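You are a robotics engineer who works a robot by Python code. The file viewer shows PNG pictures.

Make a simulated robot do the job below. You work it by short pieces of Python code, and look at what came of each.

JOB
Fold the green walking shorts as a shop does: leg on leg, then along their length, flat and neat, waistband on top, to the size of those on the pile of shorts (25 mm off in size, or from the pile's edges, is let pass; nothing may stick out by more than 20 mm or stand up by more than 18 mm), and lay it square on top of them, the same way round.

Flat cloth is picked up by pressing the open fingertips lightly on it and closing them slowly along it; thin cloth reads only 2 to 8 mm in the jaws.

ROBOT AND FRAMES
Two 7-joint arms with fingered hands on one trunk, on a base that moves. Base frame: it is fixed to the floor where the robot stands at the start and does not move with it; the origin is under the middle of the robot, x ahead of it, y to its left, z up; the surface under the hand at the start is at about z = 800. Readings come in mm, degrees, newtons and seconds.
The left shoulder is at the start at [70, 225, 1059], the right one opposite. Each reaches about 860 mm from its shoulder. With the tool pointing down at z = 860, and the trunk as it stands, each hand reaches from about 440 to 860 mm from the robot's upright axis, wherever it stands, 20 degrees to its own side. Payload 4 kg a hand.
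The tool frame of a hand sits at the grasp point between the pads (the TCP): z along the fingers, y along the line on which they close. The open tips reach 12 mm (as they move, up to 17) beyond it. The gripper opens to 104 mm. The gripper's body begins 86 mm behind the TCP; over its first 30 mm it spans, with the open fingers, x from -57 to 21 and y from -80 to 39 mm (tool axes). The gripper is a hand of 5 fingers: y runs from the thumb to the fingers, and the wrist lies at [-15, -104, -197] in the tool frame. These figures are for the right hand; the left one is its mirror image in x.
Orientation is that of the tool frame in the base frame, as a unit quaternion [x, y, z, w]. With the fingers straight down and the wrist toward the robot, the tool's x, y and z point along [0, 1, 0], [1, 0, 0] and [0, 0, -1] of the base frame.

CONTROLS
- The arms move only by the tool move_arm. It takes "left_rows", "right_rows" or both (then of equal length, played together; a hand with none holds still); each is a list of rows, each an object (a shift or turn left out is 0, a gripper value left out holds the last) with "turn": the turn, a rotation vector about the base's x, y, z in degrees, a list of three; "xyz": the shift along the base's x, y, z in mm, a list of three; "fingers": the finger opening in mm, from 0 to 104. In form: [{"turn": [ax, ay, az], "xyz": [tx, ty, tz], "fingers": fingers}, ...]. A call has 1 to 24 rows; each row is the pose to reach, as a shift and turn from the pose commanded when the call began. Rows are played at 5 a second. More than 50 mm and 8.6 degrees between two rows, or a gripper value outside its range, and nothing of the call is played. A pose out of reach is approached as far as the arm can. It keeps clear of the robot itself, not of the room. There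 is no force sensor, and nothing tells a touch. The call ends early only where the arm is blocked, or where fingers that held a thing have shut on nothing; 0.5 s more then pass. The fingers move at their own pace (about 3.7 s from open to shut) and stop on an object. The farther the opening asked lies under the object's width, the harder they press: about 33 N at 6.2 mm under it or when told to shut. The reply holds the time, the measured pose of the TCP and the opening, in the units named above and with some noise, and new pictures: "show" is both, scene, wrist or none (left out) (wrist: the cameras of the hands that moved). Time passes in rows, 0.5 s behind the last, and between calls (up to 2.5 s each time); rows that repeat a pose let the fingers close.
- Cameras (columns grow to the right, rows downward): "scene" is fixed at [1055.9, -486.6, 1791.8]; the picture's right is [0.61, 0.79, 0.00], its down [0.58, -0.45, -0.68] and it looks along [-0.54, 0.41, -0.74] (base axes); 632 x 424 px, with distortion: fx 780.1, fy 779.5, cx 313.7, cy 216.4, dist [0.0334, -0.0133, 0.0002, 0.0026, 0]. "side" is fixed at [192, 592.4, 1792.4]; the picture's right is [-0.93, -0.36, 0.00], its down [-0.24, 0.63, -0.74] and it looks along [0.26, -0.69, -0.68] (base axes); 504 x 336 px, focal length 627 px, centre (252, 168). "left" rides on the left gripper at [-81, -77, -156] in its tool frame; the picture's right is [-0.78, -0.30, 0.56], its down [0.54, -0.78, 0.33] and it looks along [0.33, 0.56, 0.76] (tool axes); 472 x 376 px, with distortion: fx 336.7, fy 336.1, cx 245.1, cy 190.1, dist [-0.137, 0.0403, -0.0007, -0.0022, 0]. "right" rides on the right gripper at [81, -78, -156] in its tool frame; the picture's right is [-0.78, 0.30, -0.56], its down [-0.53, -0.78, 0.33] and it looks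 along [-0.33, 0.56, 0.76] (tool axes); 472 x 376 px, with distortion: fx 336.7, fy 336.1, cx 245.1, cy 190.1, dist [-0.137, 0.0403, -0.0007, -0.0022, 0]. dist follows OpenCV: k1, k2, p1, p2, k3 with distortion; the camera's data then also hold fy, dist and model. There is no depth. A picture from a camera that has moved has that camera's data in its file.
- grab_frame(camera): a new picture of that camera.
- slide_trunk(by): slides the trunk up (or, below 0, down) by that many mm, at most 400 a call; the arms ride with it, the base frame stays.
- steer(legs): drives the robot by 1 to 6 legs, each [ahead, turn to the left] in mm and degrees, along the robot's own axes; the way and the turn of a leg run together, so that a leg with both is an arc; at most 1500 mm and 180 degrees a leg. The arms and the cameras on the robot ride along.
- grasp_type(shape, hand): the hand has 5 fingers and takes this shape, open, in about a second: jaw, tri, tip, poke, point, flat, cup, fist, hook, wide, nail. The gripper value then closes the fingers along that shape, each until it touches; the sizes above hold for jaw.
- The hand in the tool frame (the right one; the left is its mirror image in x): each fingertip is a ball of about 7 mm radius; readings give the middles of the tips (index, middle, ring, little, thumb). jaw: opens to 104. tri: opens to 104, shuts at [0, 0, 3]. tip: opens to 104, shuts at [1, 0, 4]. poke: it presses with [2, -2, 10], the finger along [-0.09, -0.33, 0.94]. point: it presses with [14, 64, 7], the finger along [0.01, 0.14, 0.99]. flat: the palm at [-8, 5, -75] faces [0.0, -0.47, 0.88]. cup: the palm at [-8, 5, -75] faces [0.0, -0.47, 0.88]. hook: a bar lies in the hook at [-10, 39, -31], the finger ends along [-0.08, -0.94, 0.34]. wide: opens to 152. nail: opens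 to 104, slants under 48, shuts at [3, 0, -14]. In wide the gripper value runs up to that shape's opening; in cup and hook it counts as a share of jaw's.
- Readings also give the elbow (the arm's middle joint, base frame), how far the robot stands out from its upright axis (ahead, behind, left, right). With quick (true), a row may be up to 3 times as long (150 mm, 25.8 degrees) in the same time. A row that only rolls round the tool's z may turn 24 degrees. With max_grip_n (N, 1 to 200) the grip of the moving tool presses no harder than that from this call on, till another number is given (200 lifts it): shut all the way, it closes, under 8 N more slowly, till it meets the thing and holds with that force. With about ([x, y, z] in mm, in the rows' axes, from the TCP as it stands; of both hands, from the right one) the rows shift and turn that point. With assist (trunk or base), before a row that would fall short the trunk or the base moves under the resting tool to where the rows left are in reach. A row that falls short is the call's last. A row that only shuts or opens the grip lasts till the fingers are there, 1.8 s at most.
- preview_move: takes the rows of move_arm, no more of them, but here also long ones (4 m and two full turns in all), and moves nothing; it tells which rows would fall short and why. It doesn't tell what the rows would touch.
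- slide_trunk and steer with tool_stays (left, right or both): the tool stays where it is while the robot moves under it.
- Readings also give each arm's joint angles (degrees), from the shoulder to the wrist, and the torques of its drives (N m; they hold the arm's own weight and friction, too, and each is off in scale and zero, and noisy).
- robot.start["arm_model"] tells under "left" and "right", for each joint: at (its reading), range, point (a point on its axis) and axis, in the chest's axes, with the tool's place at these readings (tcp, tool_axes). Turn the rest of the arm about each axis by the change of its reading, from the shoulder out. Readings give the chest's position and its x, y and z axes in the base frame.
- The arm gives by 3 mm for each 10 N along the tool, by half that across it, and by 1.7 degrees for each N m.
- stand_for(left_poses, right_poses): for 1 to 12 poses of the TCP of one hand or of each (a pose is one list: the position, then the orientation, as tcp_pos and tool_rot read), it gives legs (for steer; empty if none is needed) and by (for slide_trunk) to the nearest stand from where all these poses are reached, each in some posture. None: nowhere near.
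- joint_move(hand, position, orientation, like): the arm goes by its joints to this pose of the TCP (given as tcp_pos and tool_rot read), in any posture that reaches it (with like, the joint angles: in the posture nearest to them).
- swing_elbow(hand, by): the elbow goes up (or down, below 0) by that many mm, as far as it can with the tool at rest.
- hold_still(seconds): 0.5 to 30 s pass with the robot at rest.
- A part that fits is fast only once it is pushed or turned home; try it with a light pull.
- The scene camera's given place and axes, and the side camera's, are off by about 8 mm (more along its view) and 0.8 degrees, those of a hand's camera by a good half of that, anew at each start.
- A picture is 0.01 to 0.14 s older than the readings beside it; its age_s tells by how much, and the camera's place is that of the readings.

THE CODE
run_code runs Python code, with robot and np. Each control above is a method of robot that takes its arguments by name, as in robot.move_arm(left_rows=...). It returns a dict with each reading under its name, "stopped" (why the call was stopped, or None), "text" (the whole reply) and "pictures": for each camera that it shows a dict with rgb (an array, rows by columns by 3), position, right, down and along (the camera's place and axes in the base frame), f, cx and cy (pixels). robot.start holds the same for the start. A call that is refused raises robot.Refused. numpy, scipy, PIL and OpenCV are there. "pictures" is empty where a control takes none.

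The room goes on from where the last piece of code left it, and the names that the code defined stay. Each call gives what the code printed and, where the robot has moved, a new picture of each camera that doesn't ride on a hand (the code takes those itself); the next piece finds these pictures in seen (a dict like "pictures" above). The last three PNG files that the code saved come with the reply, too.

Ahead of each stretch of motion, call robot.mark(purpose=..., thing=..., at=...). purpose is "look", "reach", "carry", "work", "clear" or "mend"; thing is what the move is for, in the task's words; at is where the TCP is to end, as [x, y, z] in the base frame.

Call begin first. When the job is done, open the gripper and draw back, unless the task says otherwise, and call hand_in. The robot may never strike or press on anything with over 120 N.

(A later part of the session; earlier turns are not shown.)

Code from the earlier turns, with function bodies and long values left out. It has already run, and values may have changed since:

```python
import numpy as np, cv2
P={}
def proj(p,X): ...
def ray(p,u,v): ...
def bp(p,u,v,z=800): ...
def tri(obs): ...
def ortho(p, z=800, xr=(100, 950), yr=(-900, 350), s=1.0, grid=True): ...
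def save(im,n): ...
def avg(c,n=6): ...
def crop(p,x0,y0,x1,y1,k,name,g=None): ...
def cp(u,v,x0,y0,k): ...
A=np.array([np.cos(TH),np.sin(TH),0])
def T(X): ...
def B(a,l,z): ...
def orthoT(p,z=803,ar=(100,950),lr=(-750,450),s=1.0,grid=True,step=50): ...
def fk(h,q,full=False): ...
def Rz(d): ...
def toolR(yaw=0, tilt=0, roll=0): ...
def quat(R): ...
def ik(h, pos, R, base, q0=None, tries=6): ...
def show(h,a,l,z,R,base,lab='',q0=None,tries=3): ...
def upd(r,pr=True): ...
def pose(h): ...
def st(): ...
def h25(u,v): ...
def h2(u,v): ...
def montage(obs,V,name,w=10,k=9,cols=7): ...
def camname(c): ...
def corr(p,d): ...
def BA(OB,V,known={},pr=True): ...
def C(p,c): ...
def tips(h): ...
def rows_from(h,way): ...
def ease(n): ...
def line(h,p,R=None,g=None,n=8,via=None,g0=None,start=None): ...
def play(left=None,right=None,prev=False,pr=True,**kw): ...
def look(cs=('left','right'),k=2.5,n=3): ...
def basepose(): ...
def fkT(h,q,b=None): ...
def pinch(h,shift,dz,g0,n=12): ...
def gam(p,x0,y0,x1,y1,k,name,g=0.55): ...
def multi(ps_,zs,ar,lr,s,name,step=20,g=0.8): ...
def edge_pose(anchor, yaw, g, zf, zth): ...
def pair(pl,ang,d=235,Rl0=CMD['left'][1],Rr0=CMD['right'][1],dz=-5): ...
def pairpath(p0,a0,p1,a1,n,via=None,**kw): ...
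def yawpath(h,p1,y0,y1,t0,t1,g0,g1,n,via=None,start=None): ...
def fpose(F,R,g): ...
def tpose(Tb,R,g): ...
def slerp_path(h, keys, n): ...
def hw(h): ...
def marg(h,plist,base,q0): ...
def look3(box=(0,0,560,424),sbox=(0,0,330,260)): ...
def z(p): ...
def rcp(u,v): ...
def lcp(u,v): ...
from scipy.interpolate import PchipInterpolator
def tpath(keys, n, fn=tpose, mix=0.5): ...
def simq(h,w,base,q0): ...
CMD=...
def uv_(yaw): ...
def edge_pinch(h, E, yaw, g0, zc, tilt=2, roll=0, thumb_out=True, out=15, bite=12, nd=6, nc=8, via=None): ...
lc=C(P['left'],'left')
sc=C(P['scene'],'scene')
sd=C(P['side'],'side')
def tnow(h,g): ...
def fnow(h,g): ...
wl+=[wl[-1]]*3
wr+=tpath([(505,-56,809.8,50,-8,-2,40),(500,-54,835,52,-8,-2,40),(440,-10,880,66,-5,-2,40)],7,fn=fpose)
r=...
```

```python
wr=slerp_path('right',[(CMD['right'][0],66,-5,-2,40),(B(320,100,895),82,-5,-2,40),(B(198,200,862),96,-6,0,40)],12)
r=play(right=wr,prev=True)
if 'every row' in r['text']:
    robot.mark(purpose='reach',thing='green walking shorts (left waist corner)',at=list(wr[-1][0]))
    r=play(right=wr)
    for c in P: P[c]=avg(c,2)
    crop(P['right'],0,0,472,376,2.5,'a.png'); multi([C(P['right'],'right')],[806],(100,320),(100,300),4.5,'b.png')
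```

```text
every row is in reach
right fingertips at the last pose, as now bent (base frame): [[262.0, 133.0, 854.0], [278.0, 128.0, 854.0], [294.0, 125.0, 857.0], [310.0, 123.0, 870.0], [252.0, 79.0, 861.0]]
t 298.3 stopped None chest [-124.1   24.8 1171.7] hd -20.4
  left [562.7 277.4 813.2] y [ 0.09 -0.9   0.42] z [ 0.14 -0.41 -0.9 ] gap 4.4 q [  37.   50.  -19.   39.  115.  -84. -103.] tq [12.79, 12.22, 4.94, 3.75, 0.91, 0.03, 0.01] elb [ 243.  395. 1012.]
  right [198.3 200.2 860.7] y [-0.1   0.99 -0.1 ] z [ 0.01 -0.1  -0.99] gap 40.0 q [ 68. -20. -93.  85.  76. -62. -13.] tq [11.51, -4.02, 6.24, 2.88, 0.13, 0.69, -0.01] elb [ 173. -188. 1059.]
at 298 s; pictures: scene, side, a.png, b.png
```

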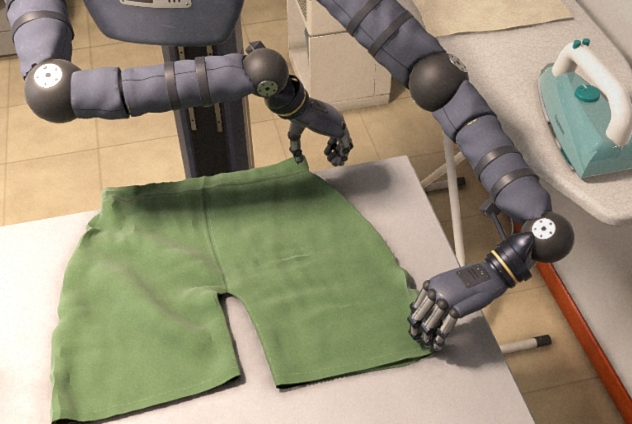

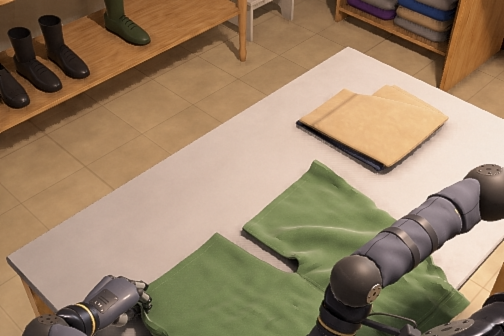

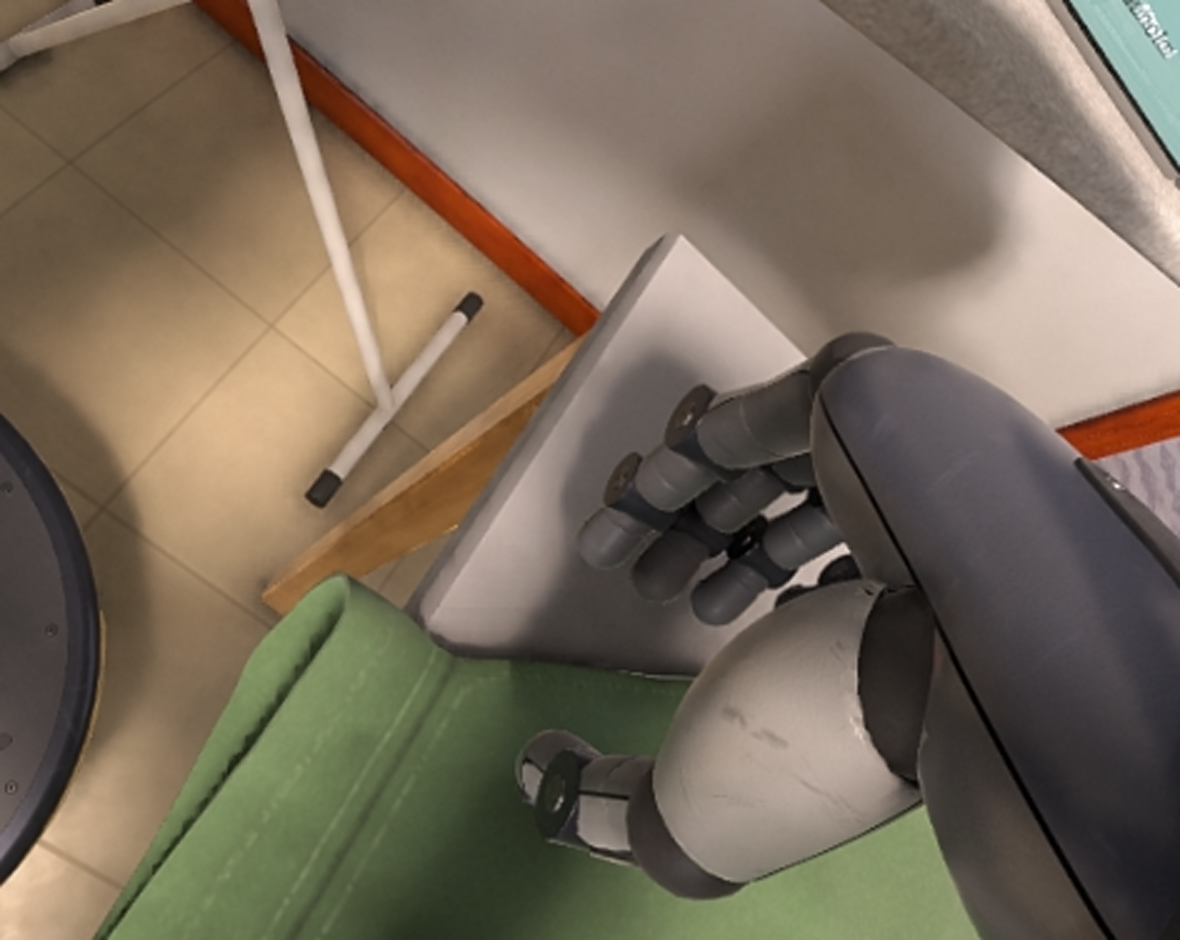

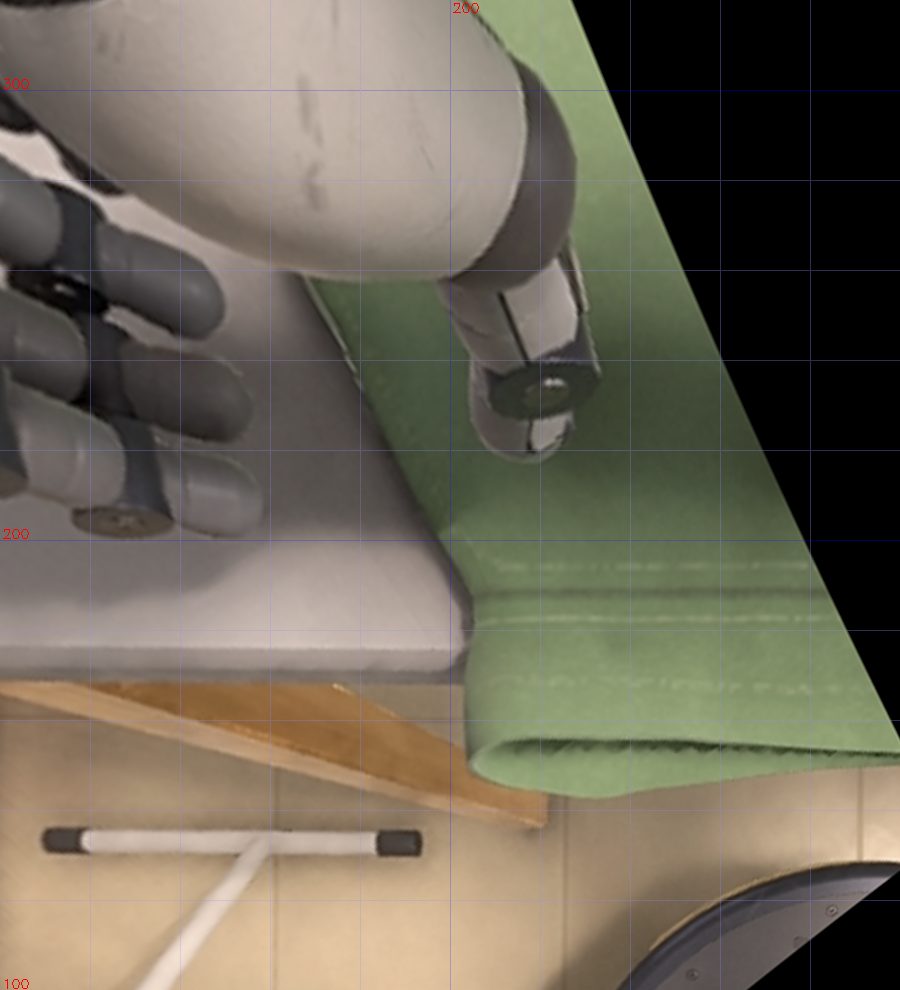

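```python
wr=edge_pinch('right',(193,198),98,40,812.4,-1,0,thumb_out=False,out=26,bite=16,nd=5,nc=9)
r=play(right=wr,prev=True)
if 'every row' in r['text']:
    robot.mark(purpose='reach',thing='green walking shorts (left waist corner)',at=list(wr[-1][0]))
    r=play(right=wr)
    P['right']=avg('right',2); crop(P['right'],0,0,472,376,2.5,'a.png')
```

```text
every row is in reach
right fingertips at the last pose, as now bent (base frame): [[252.0, 118.0, 807.0], [268.0, 114.0, 807.0], [284.0, 111.0, 810.0], [300.0, 109.0, 823.0], [244.0, 64.0, 809.0]]
t 301.9 stopped None chest [-124.2   24.6 1171. ] hd -20.4
  left [562.6 277.5 813.2] y [ 0.09 -0.9   0.42] z [ 0.14 -0.41 -0.9 ] gap 4.4 q [  37.   51.  -19.   39.  115.  -84. -103.] tq [13.29, 12.01, 4.87, 3.6, 0.91, 0.07, 0.0] elb [ 243.  395. 1011.]
  right [195.4 182.2 812.2] y [-0.14  0.99 -0.02] z [ 0.   -0.02 -1.  ] gap 3.7 q [ 58. -13. -92.  87.  72. -60. -22.] tq [11.81, -5.39, 5.46, 3.01, 0.08, 0.46, 0.01] elb [ 147. -217. 1003.]
at 302 s; pictures: scene, side, a.png
```

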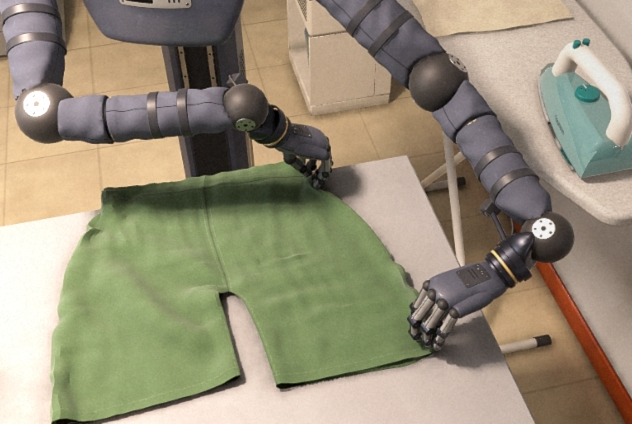

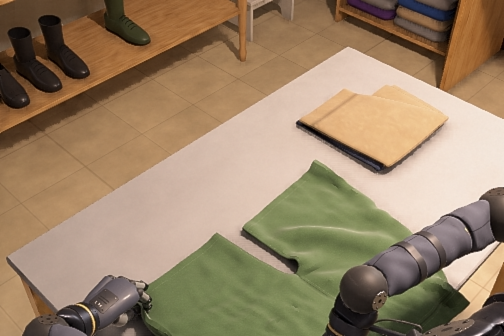

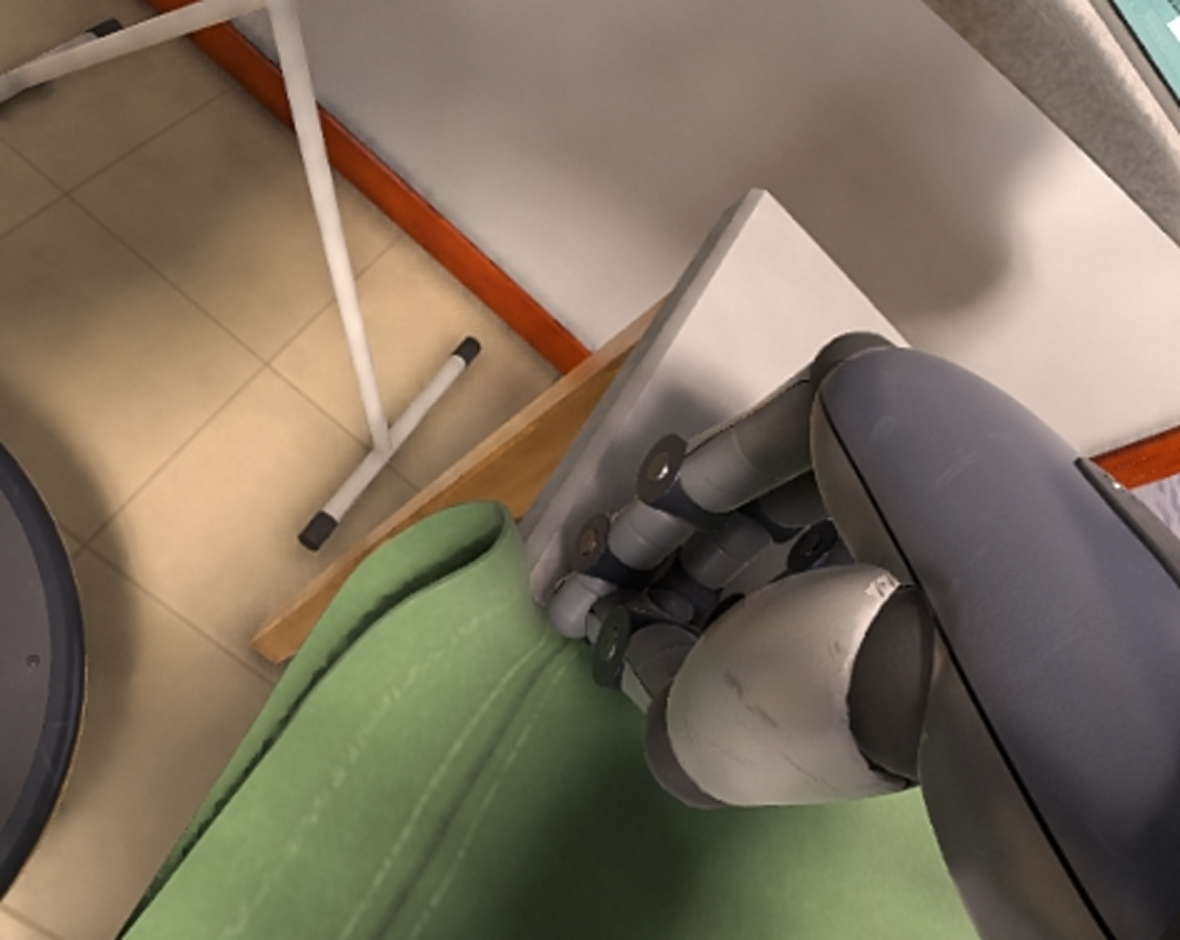

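```python
def arc(th,p0,p1,H,ori):
    s=(1-np.cos(th))/2; u=th/np.pi
    p=p0+(p1-p0)*s; p[2]=p0[2]+(p1[2]-p0[2])*u+H*np.sin(th)
    o=PchipInterpolator(np.linspace(0,1,len(ori)),np.array(ori,float),axis=0)(u)
    return (B(*p),toolR(*o),0)
pL0=T(CMD['left'][0]); pR0=T(CMD['right'][0]); print(pL0,pR0)
pL1=np.array([551,-254,834.]); pR1=np.array([182,-172,832.])
oL=[(-85,25,6),(-85,18,10),(-84,2,16),(-78,-10,22),(-70,-15,26)]; oR=[(98,-1,0),(98,-6,0),(92,6,0),(86,24,0),(82,35,0)]
ths1=np.radians(45)*ease(8); ths2=np.radians(45+135*(0.45*np.arange(1,23)/22+0.55*ease(22)))
wl1=[arc(t,pL0,pL1,240,oL) for t in ths1]; wr1=[arc(t,pR0,pR1,153,oR) for t in ths1]
wl2=[arc(t,pL0,pL1,240,oL) for t in ths2]; wr2=[arc(t,pR0,pR1,153,oR) for t in ths2]
print(np.round([np.linalg.norm(a[0]-b[0]) for a,b in zip(wl1+wl2,wr1+wr2)]))
r=play(left=wl1[1::2]+wl2[1::2],right=wr1[1::2]+wr2[1::2],prev=True)
```

```text
[562.14198436 277.53925654 814.85393437] [195.22676962 182.1557109  812.4       ]
[379. 379. 379. 379. 379. 379. 379. 379. 379. 379. 379. 379. 379. 379.
 379. 379. 379. 379. 378. 378. 378. 378. 378. 378. 378. 378. 378. 378.
 378. 378.]
every row is in reach
left fingertips at the last pose, as now bent (base frame): [[402.0, -456.0, 824.0], [419.0, -463.0, 831.0], [432.0, -459.0, 842.0], [440.0, -466.0, 859.0], [410.0, -452.0, 835.0]]
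right fingertips at the last pose, as now bent (base frame): [[97.0, -219.0, 833.0], [115.0, -227.0, 834.0], [126.0, -241.0, 833.0], [136.0, -254.0, 845.0], [101.0, -226.0, 839.0]]
at 302 s; pictures: scene, side
```

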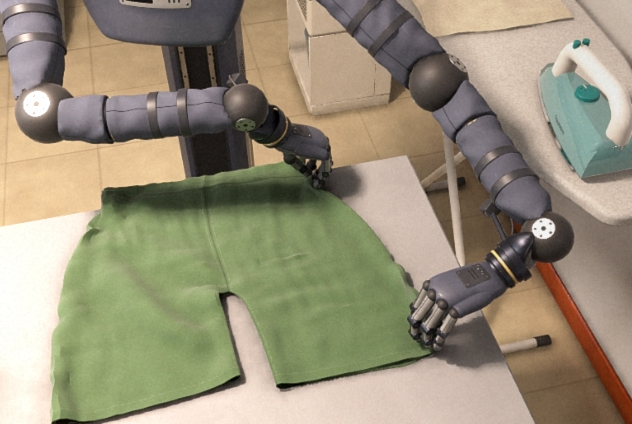

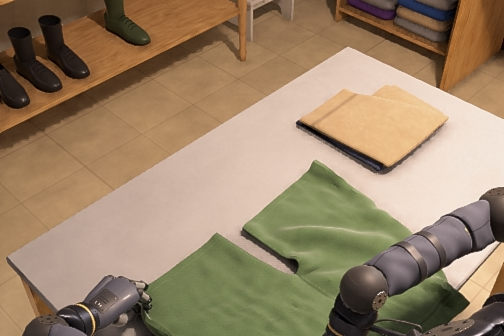

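```python
def offs(w,ths,d): return [(p+A*d*min(1,np.degrees(t)/15),R,g) for (p,R,g),t in zip(w,ths)]
wl1=offs(wl1,ths1,-4); wl2=offs(wl2,ths2,-4)
robot.mark(purpose='work',thing='green walking shorts (fold leg on leg)',at=list(wl2[-1][0]))
r=play(left=wl1,right=wr1)
look(('left','right'),2,1)
```

```text
t 304.0 stopped None chest [-124.    24.4 1171. ] hd -20.4
  left [556.6 199.3 988. ] y [ 0.08 -0.95  0.31] z [ 0.2  -0.29 -0.94] gap 4.4 q [ 41.  62. -21.  77. 109. -74. -67.] tq [14.07, 9.54, 7.17, 2.45, 0.64, 0.78, 0.05] elb [ 234.  437. 1061.]
  right [193.4 130.2 924.7] y [-0.14  0.99 -0.1 ] z [ 0.01 -0.1  -0.99] gap 0.4 q [ 77.  -8. -87. 100.  84. -67. -13.] tq [12.49, -2.78, 6.79, 1.85, 0.24, 0.58, -0.04] elb [ 182. -257. 1097.]
at 305 s; pictures: scene, side, a.png, b.png
```

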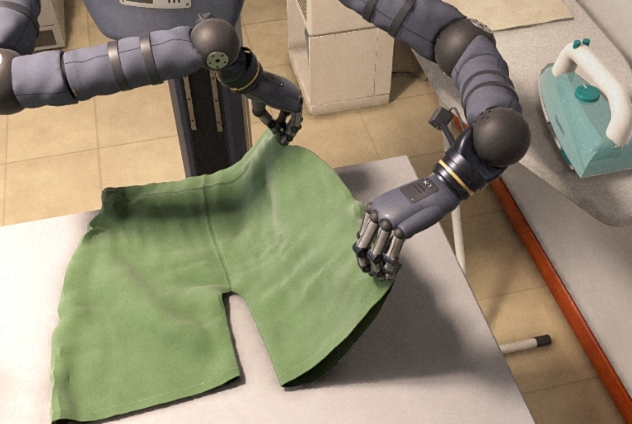

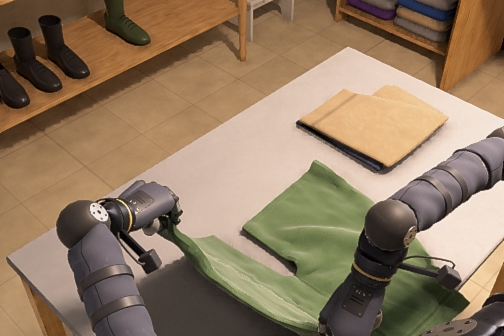

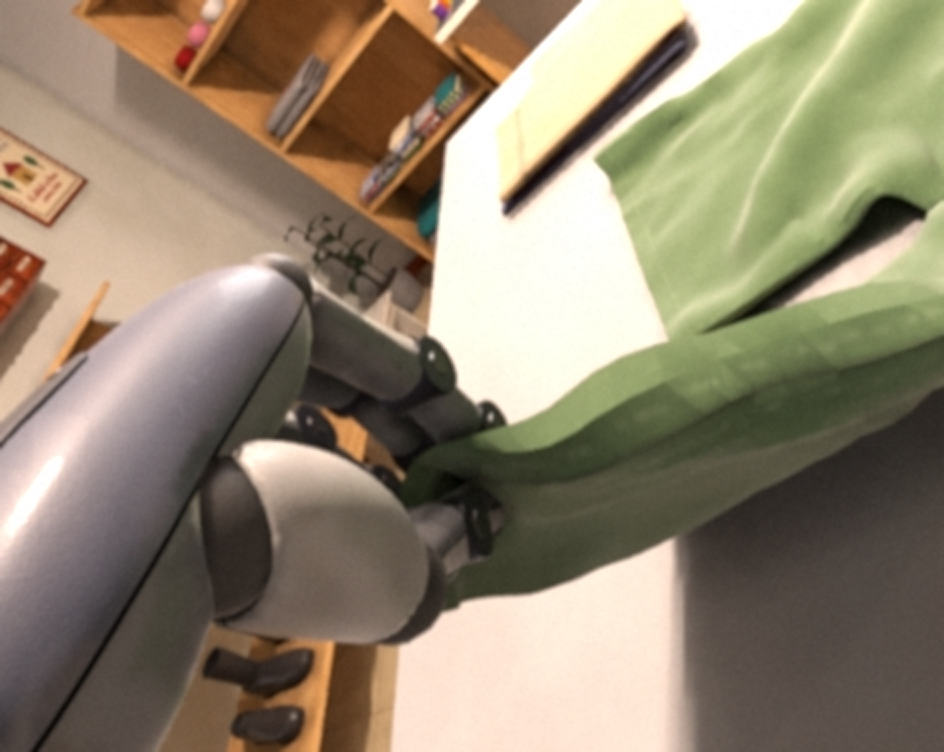

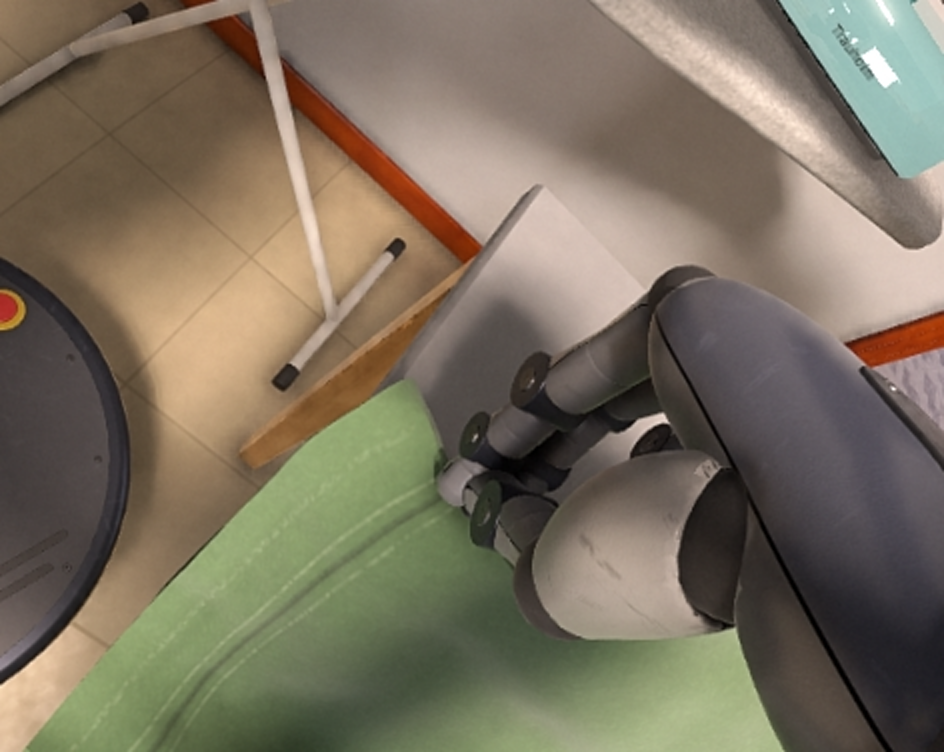

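```python
oR=[(98,-1,0),(98,-6,0),(94,0,0),(88,14,0),(84,25,0)]
wr2=[arc(t,pR0,pR1,150,oR) for t in ths2]
r=play(left=wl2,right=wr2)
look(('left','right'),2,1); save(np.hstack([orthoT(C(P[c],c),812,(80,680),(-360,120),1.6) for c in('scene','side')]),'c.png')
```

```text
t 309.4 stopped None chest [-124.2   24.3 1170.9] hd -20.4
  left [ 546.8 -254.2  832.7] y [ 0.34 -0.91 -0.26] z [ 0.33  0.37 -0.87] gap 4.4 q [ 75. -14. -81.  22.  55. -53. -18.] tq [21.09, -2.36, 2.99, 1.82, -0.36, 0.61, 0.08] elb [ 273.   14. 1091.]
  right [ 181.8 -172.3  831.3] y [0.09 0.9  0.42] z [ 0.05  0.42 -0.91] gap 0.4 q [ 42.  54. -68. 110. 119. -52. -78.] tq [10.58, 4.5, 5.13, 3.15, 0.66, 0.29, 0.04] elb [ -89. -500. 1019.]
at 310 s; pictures: scene, side, a.png, b.png, c.png
```

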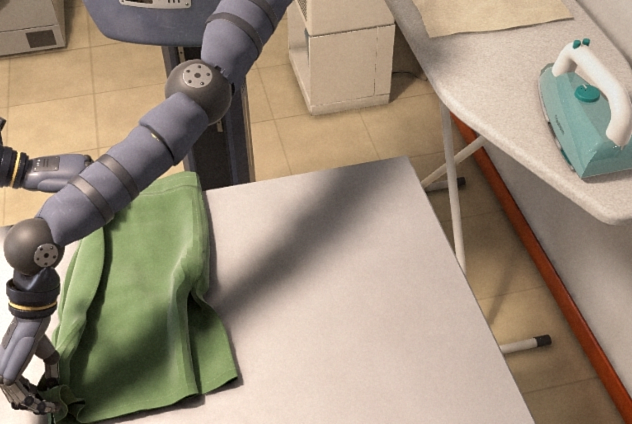

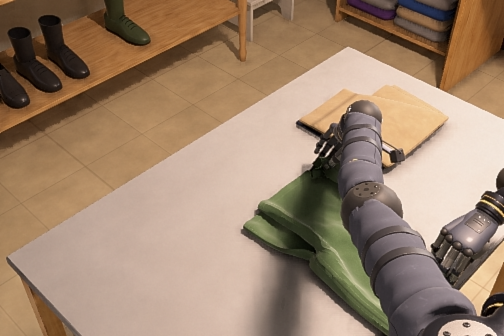

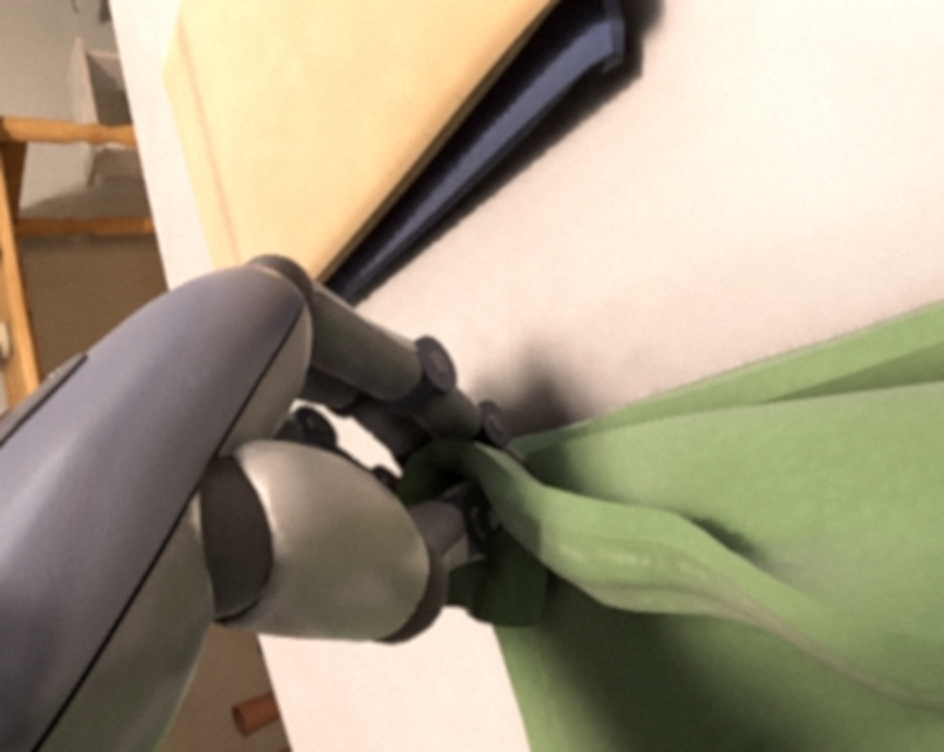

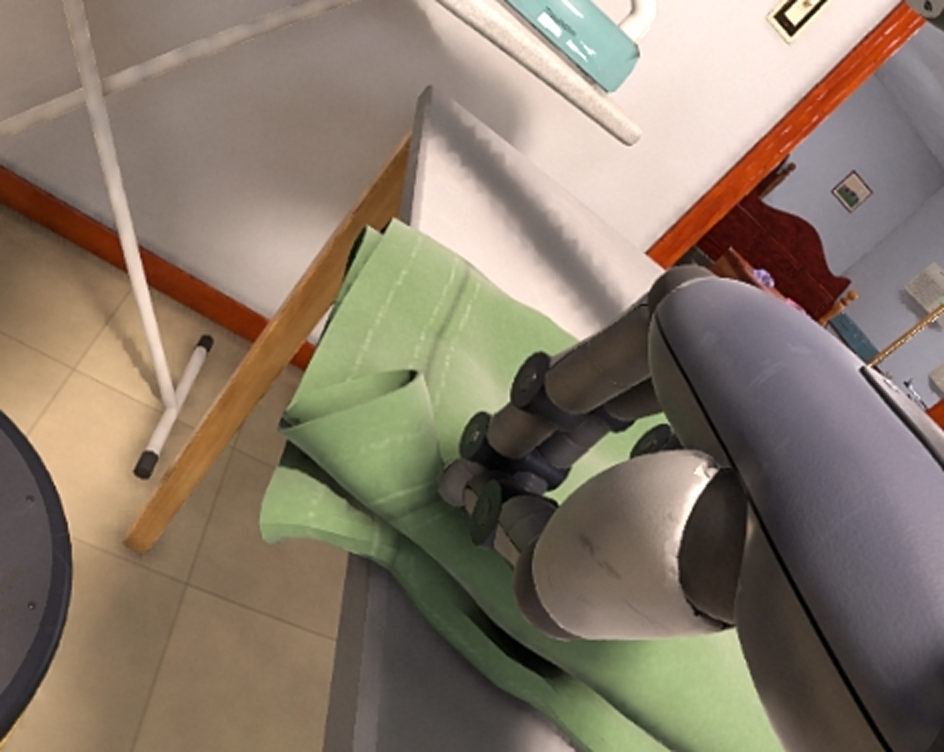

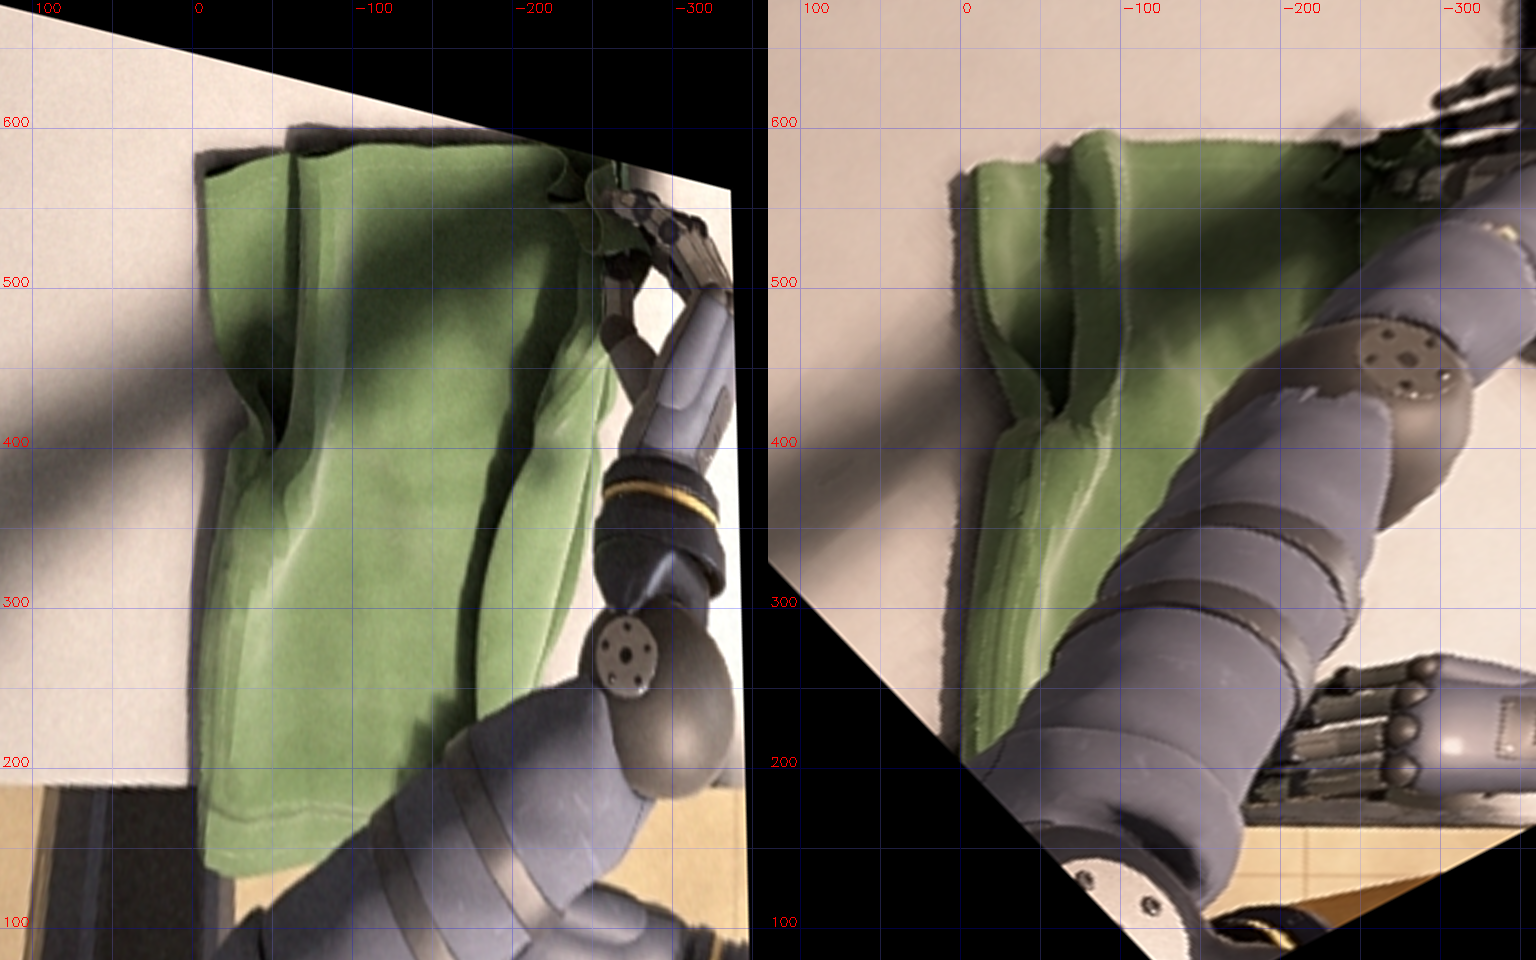

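```python
wl=slerp_path('left',[(CMD['left'][0],-70,-15,26,0),(B(549,-175,915),-74,-12,23,0),(B(552,-80,1010),-80,-6,19,0),(B(554,2,1076),-84,0,16,0)],13)
wr=slerp_path('right',[(CMD['right'][0],84,25,0,0),(B(183,-122,885),86,18,0,0),(B(185,-60,940),89,10,0,0),(B(187,0,968),92,3,0,0)],13)
r=play(left=wl,right=wr,prev=True)
if 'every row' in r['text']:
    robot.mark(purpose='mend',thing='green walking shorts (lay the top leg again)',at=list(B(548,-250,834)))
    r=play(left=wl,right=wr)
    look(('left','right'),2,1); gam(P['scene'],30,100,380,424,3,'c.png',0.8)
```

```text
every row is in reach
left fingertips at the last pose, as now bent (base frame): [[502.0, -222.0, 1069.0], [517.0, -230.0, 1074.0], [534.0, -228.0, 1081.0], [545.0, -234.0, 1098.0], [511.0, -218.0, 1077.0]]
right fingertips at the last pose, as now bent (base frame): [[169.0, -62.0, 963.0], [185.0, -67.0, 963.0], [199.0, -83.0, 967.0], [213.0, -86.0, 979.0], [173.0, -66.0, 971.0]]
t 312.8 stopped None chest [-124.    23.9 1171.5] hd -20.4
  left [ 554.4    1.3 1075. ] y [ 0.11 -0.99 -0.  ] z [ 0.27  0.03 -0.96] gap 4.4 q [ 82.  44. -59.  83.  86. -75. -33.] tq [19.35, 0.38, 8.18, 0.35, -0.14, 1.12, 0.0] elb [ 329.  325. 1146.]
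  right [ 1.874e+02 -2.000e-01  9.674e+02] y [-0.04  1.    0.05] z [-0.    0.05 -1.  ] gap 0.4 q [ 75.  20. -78. 120.  92. -64. -16.] tq [13.49, -0.2, 6.18, 1.79, 0.3, 0.78, -0.01] elb [ 120. -404. 1094.]
at 315 s; pictures: scene, side, a.png, b.png, c.png
```

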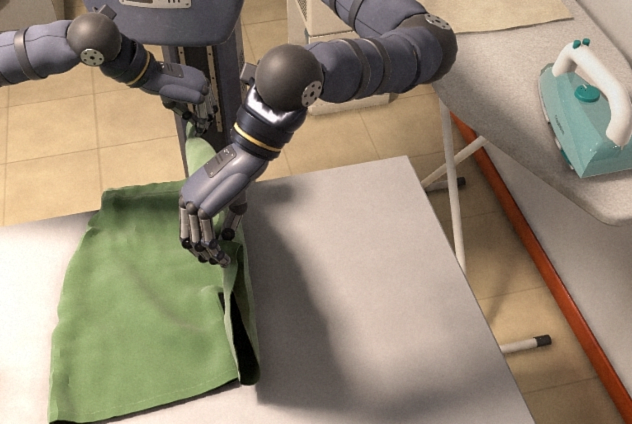

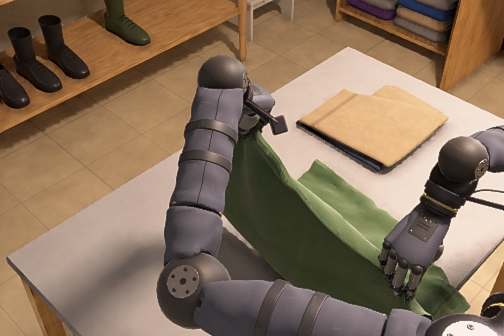

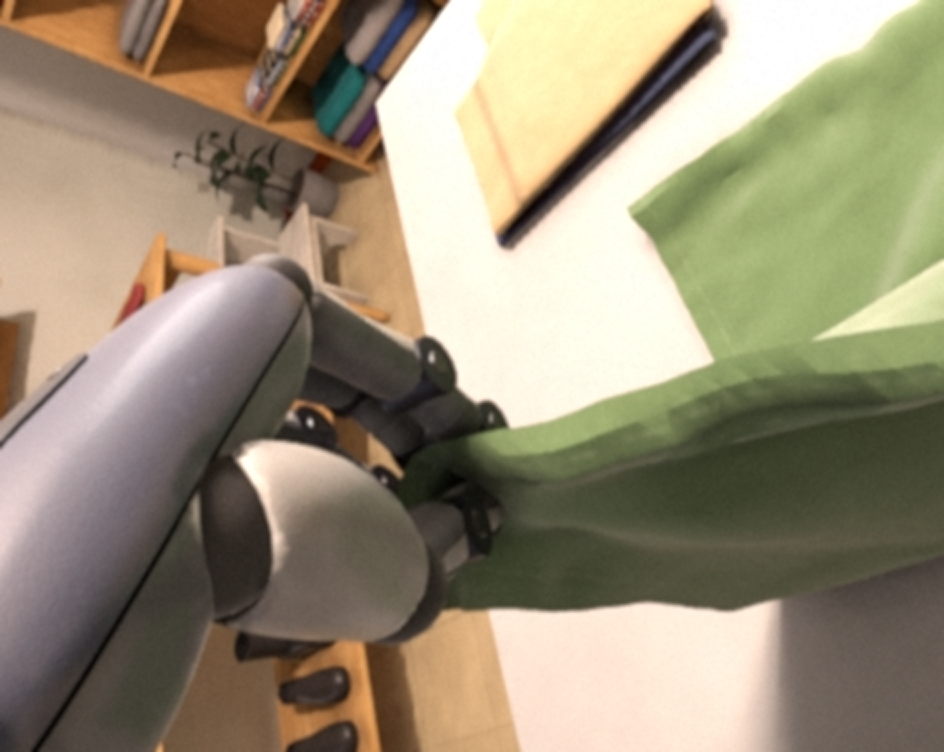

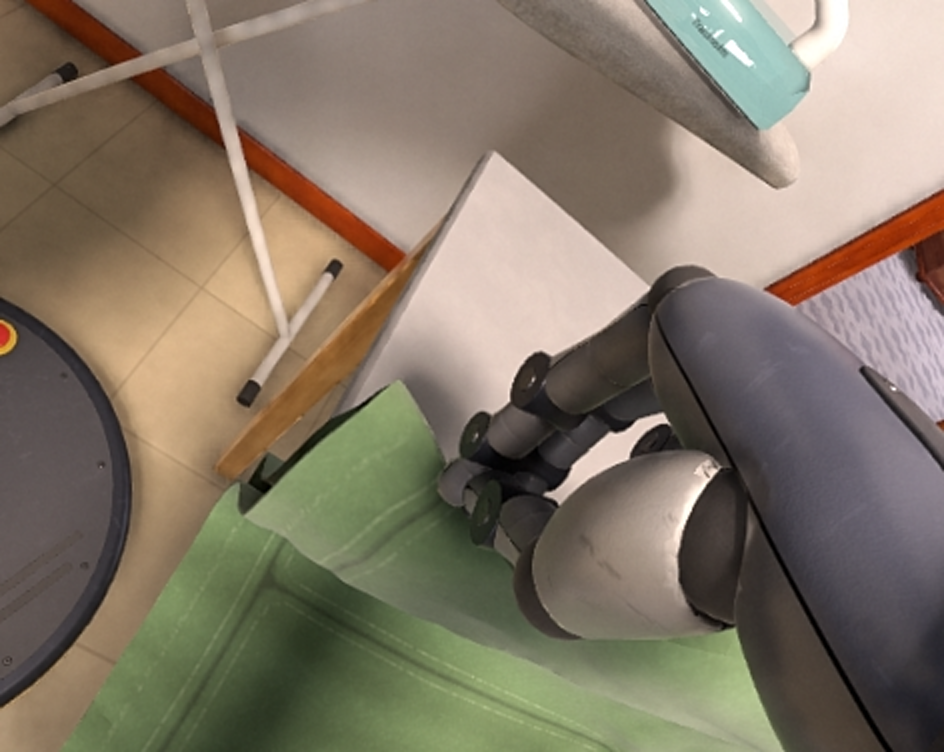

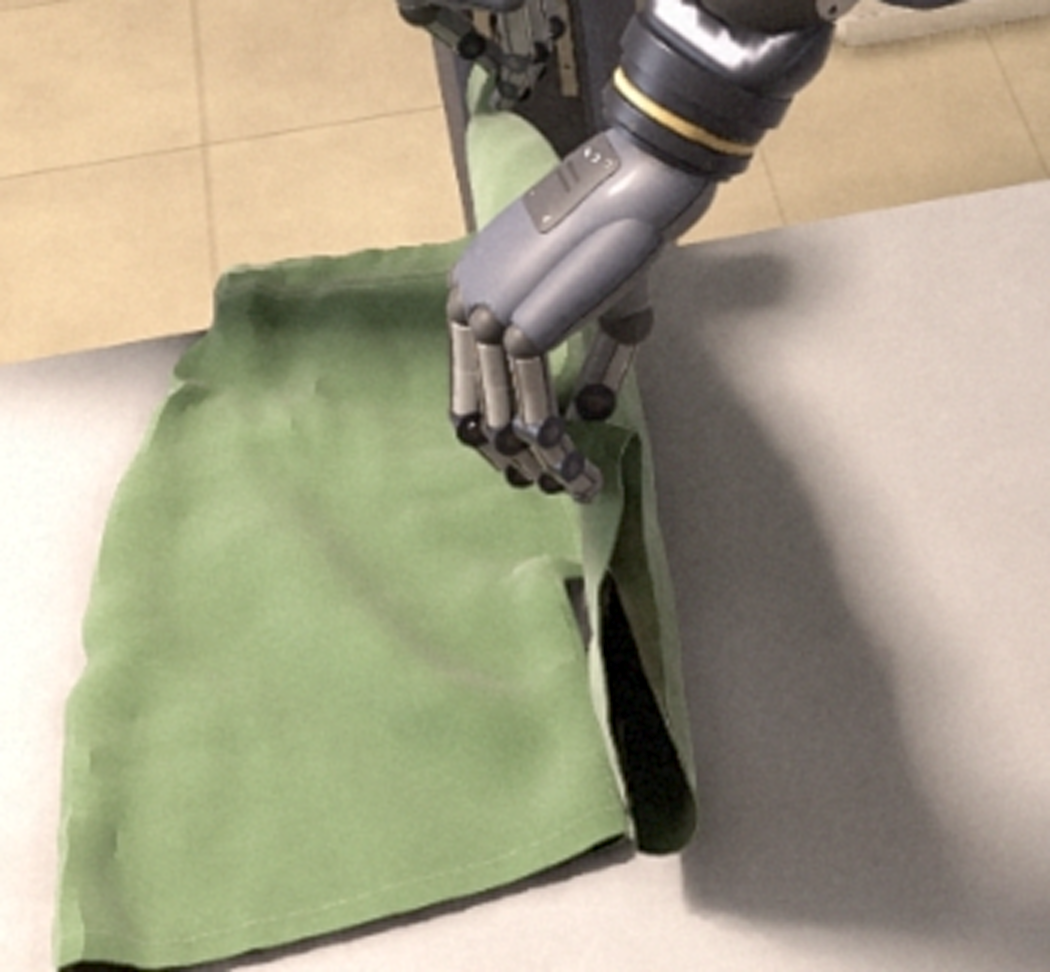

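```python
wl=slerp_path('left',[(CMD['left'][0],-84,0,16,0),(B(554,-20,1060),-84,-2,16,0),(B(552,-80,1005),-81,-7,19,0),(B(550,-148,945),-78,-12,22,0),(B(549,-212,878),-74,-15,24,0),(B(548,-256,834),-70,-17,27,0)],20)
wr=slerp_path('right',[(CMD['right'][0],92,3,0,0),(B(187,-15,965),92,5,0,0),(B(186,-58,946),90,11,0,0),(B(185,-105,912),88,19,0,0),(B(183,-148,868),86,27,0,0),(B(182,-178,830),84,33,0,0)],20)
r=play(left=wl,right=wr,prev=True)
if 'every row' in r['text']:
    robot.mark(purpose='work',thing='green walking shorts (fold leg on leg)',at=list(wl[-1][0]))
    r=play(left=wl,right=wr)
    look(('left','right'),2,1); save(np.hstack([orthoT(C(P[c],c),812,(80,680),(-360,120),1.6) for c in('scene','side')]),'c.png')
```

```text
left hand would fall short: row 20 (row 20: the arm is stretched; short by 5.0 mm and 0.0 degrees; the last pose is in reach with the trunk moved by -50.0 mm; with assist the robot looks for a place from which the rows are in reach)
left fingertips at the last pose, as now bent (base frame): [[399.0, -456.0, 824.0], [414.0, -463.0, 830.0], [428.0, -460.0, 842.0], [436.0, -468.0, 860.0], [406.0, -454.0, 835.0]]
right fingertips at the last pose, as now bent (base frame): [[97.0, -223.0, 830.0], [112.0, -230.0, 831.0], [123.0, -248.0, 830.0], [134.0, -260.0, 841.0], [98.0, -231.0, 836.0]]
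at 315 s; pictures: scene, side
```

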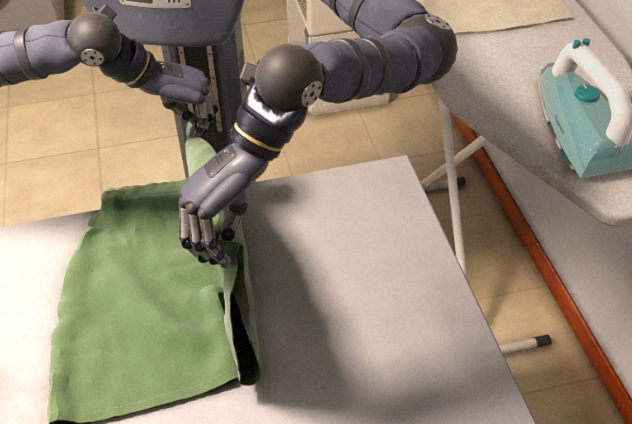

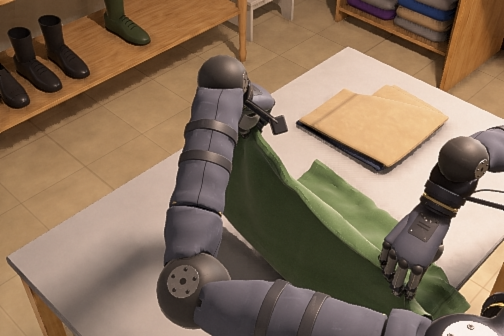

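```python
wl=slerp_path('left',[(CMD['left'][0],-84,0,16,0),(B(554,-20,1060),-84,-2,16,0),(B(552,-80,1005),-81,-6,19,0),(B(550,-148,945),-78,-10,22,0),(B(549,-212,878),-74,-12,25,0),(B(548,-256,834),-70,-13,28,0)],20)
r=play(left=wl,right=wr,prev=True)
if 'every row' in r['text']:
    robot.mark(purpose='work',thing='green walking shorts (fold leg on leg)',at=list(wl[-1][0]))
    r=play(left=wl,right=wr)
    look(('left','right'),2,1); save(np.hstack([orthoT(C(P[c],c),812,(80,680),(-360,120),1.6) for c in('scene','side')]),'c.png')
```

```text
every row is in reach
left fingertips at the last pose, as now bent (base frame): [[399.0, -457.0, 824.0], [414.0, -463.0, 831.0], [428.0, -460.0, 843.0], [436.0, -466.0, 861.0], [406.0, -454.0, 835.0]]
right fingertips at the last pose, as now bent (base frame): [[97.0, -223.0, 830.0], [112.0, -230.0, 831.0], [123.0, -248.0, 830.0], [134.0, -260.0, 841.0], [98.0, -231.0, 836.0]]
t 319.1 stopped None chest [-124.2   24.1 1171.5] hd -20.4
  left [ 548.3 -256.5  832.6] y [ 0.33 -0.92 -0.22] z [ 0.37  0.35 -0.86] gap 4.4 q [ 74. -11. -81.  28.  51. -53. -14.] tq [21.01, -2.68, 3.57, 1.98, -0.44, 0.82, 0.09] elb [ 281.   28. 1085.]
  right [ 182.  -178.8  828.7] y [0.09 0.84 0.54] z [ 0.05  0.54 -0.84] gap 0.4 q [ 36.  53. -63. 104. 128. -56. -89.] tq [10.92, 5.97, 5.44, 4.15, 0.77, 0.06, 0.03] elb [-102. -494. 1004.]
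at 319 s; pictures: scene, side, a.png, b.png, c.png
```

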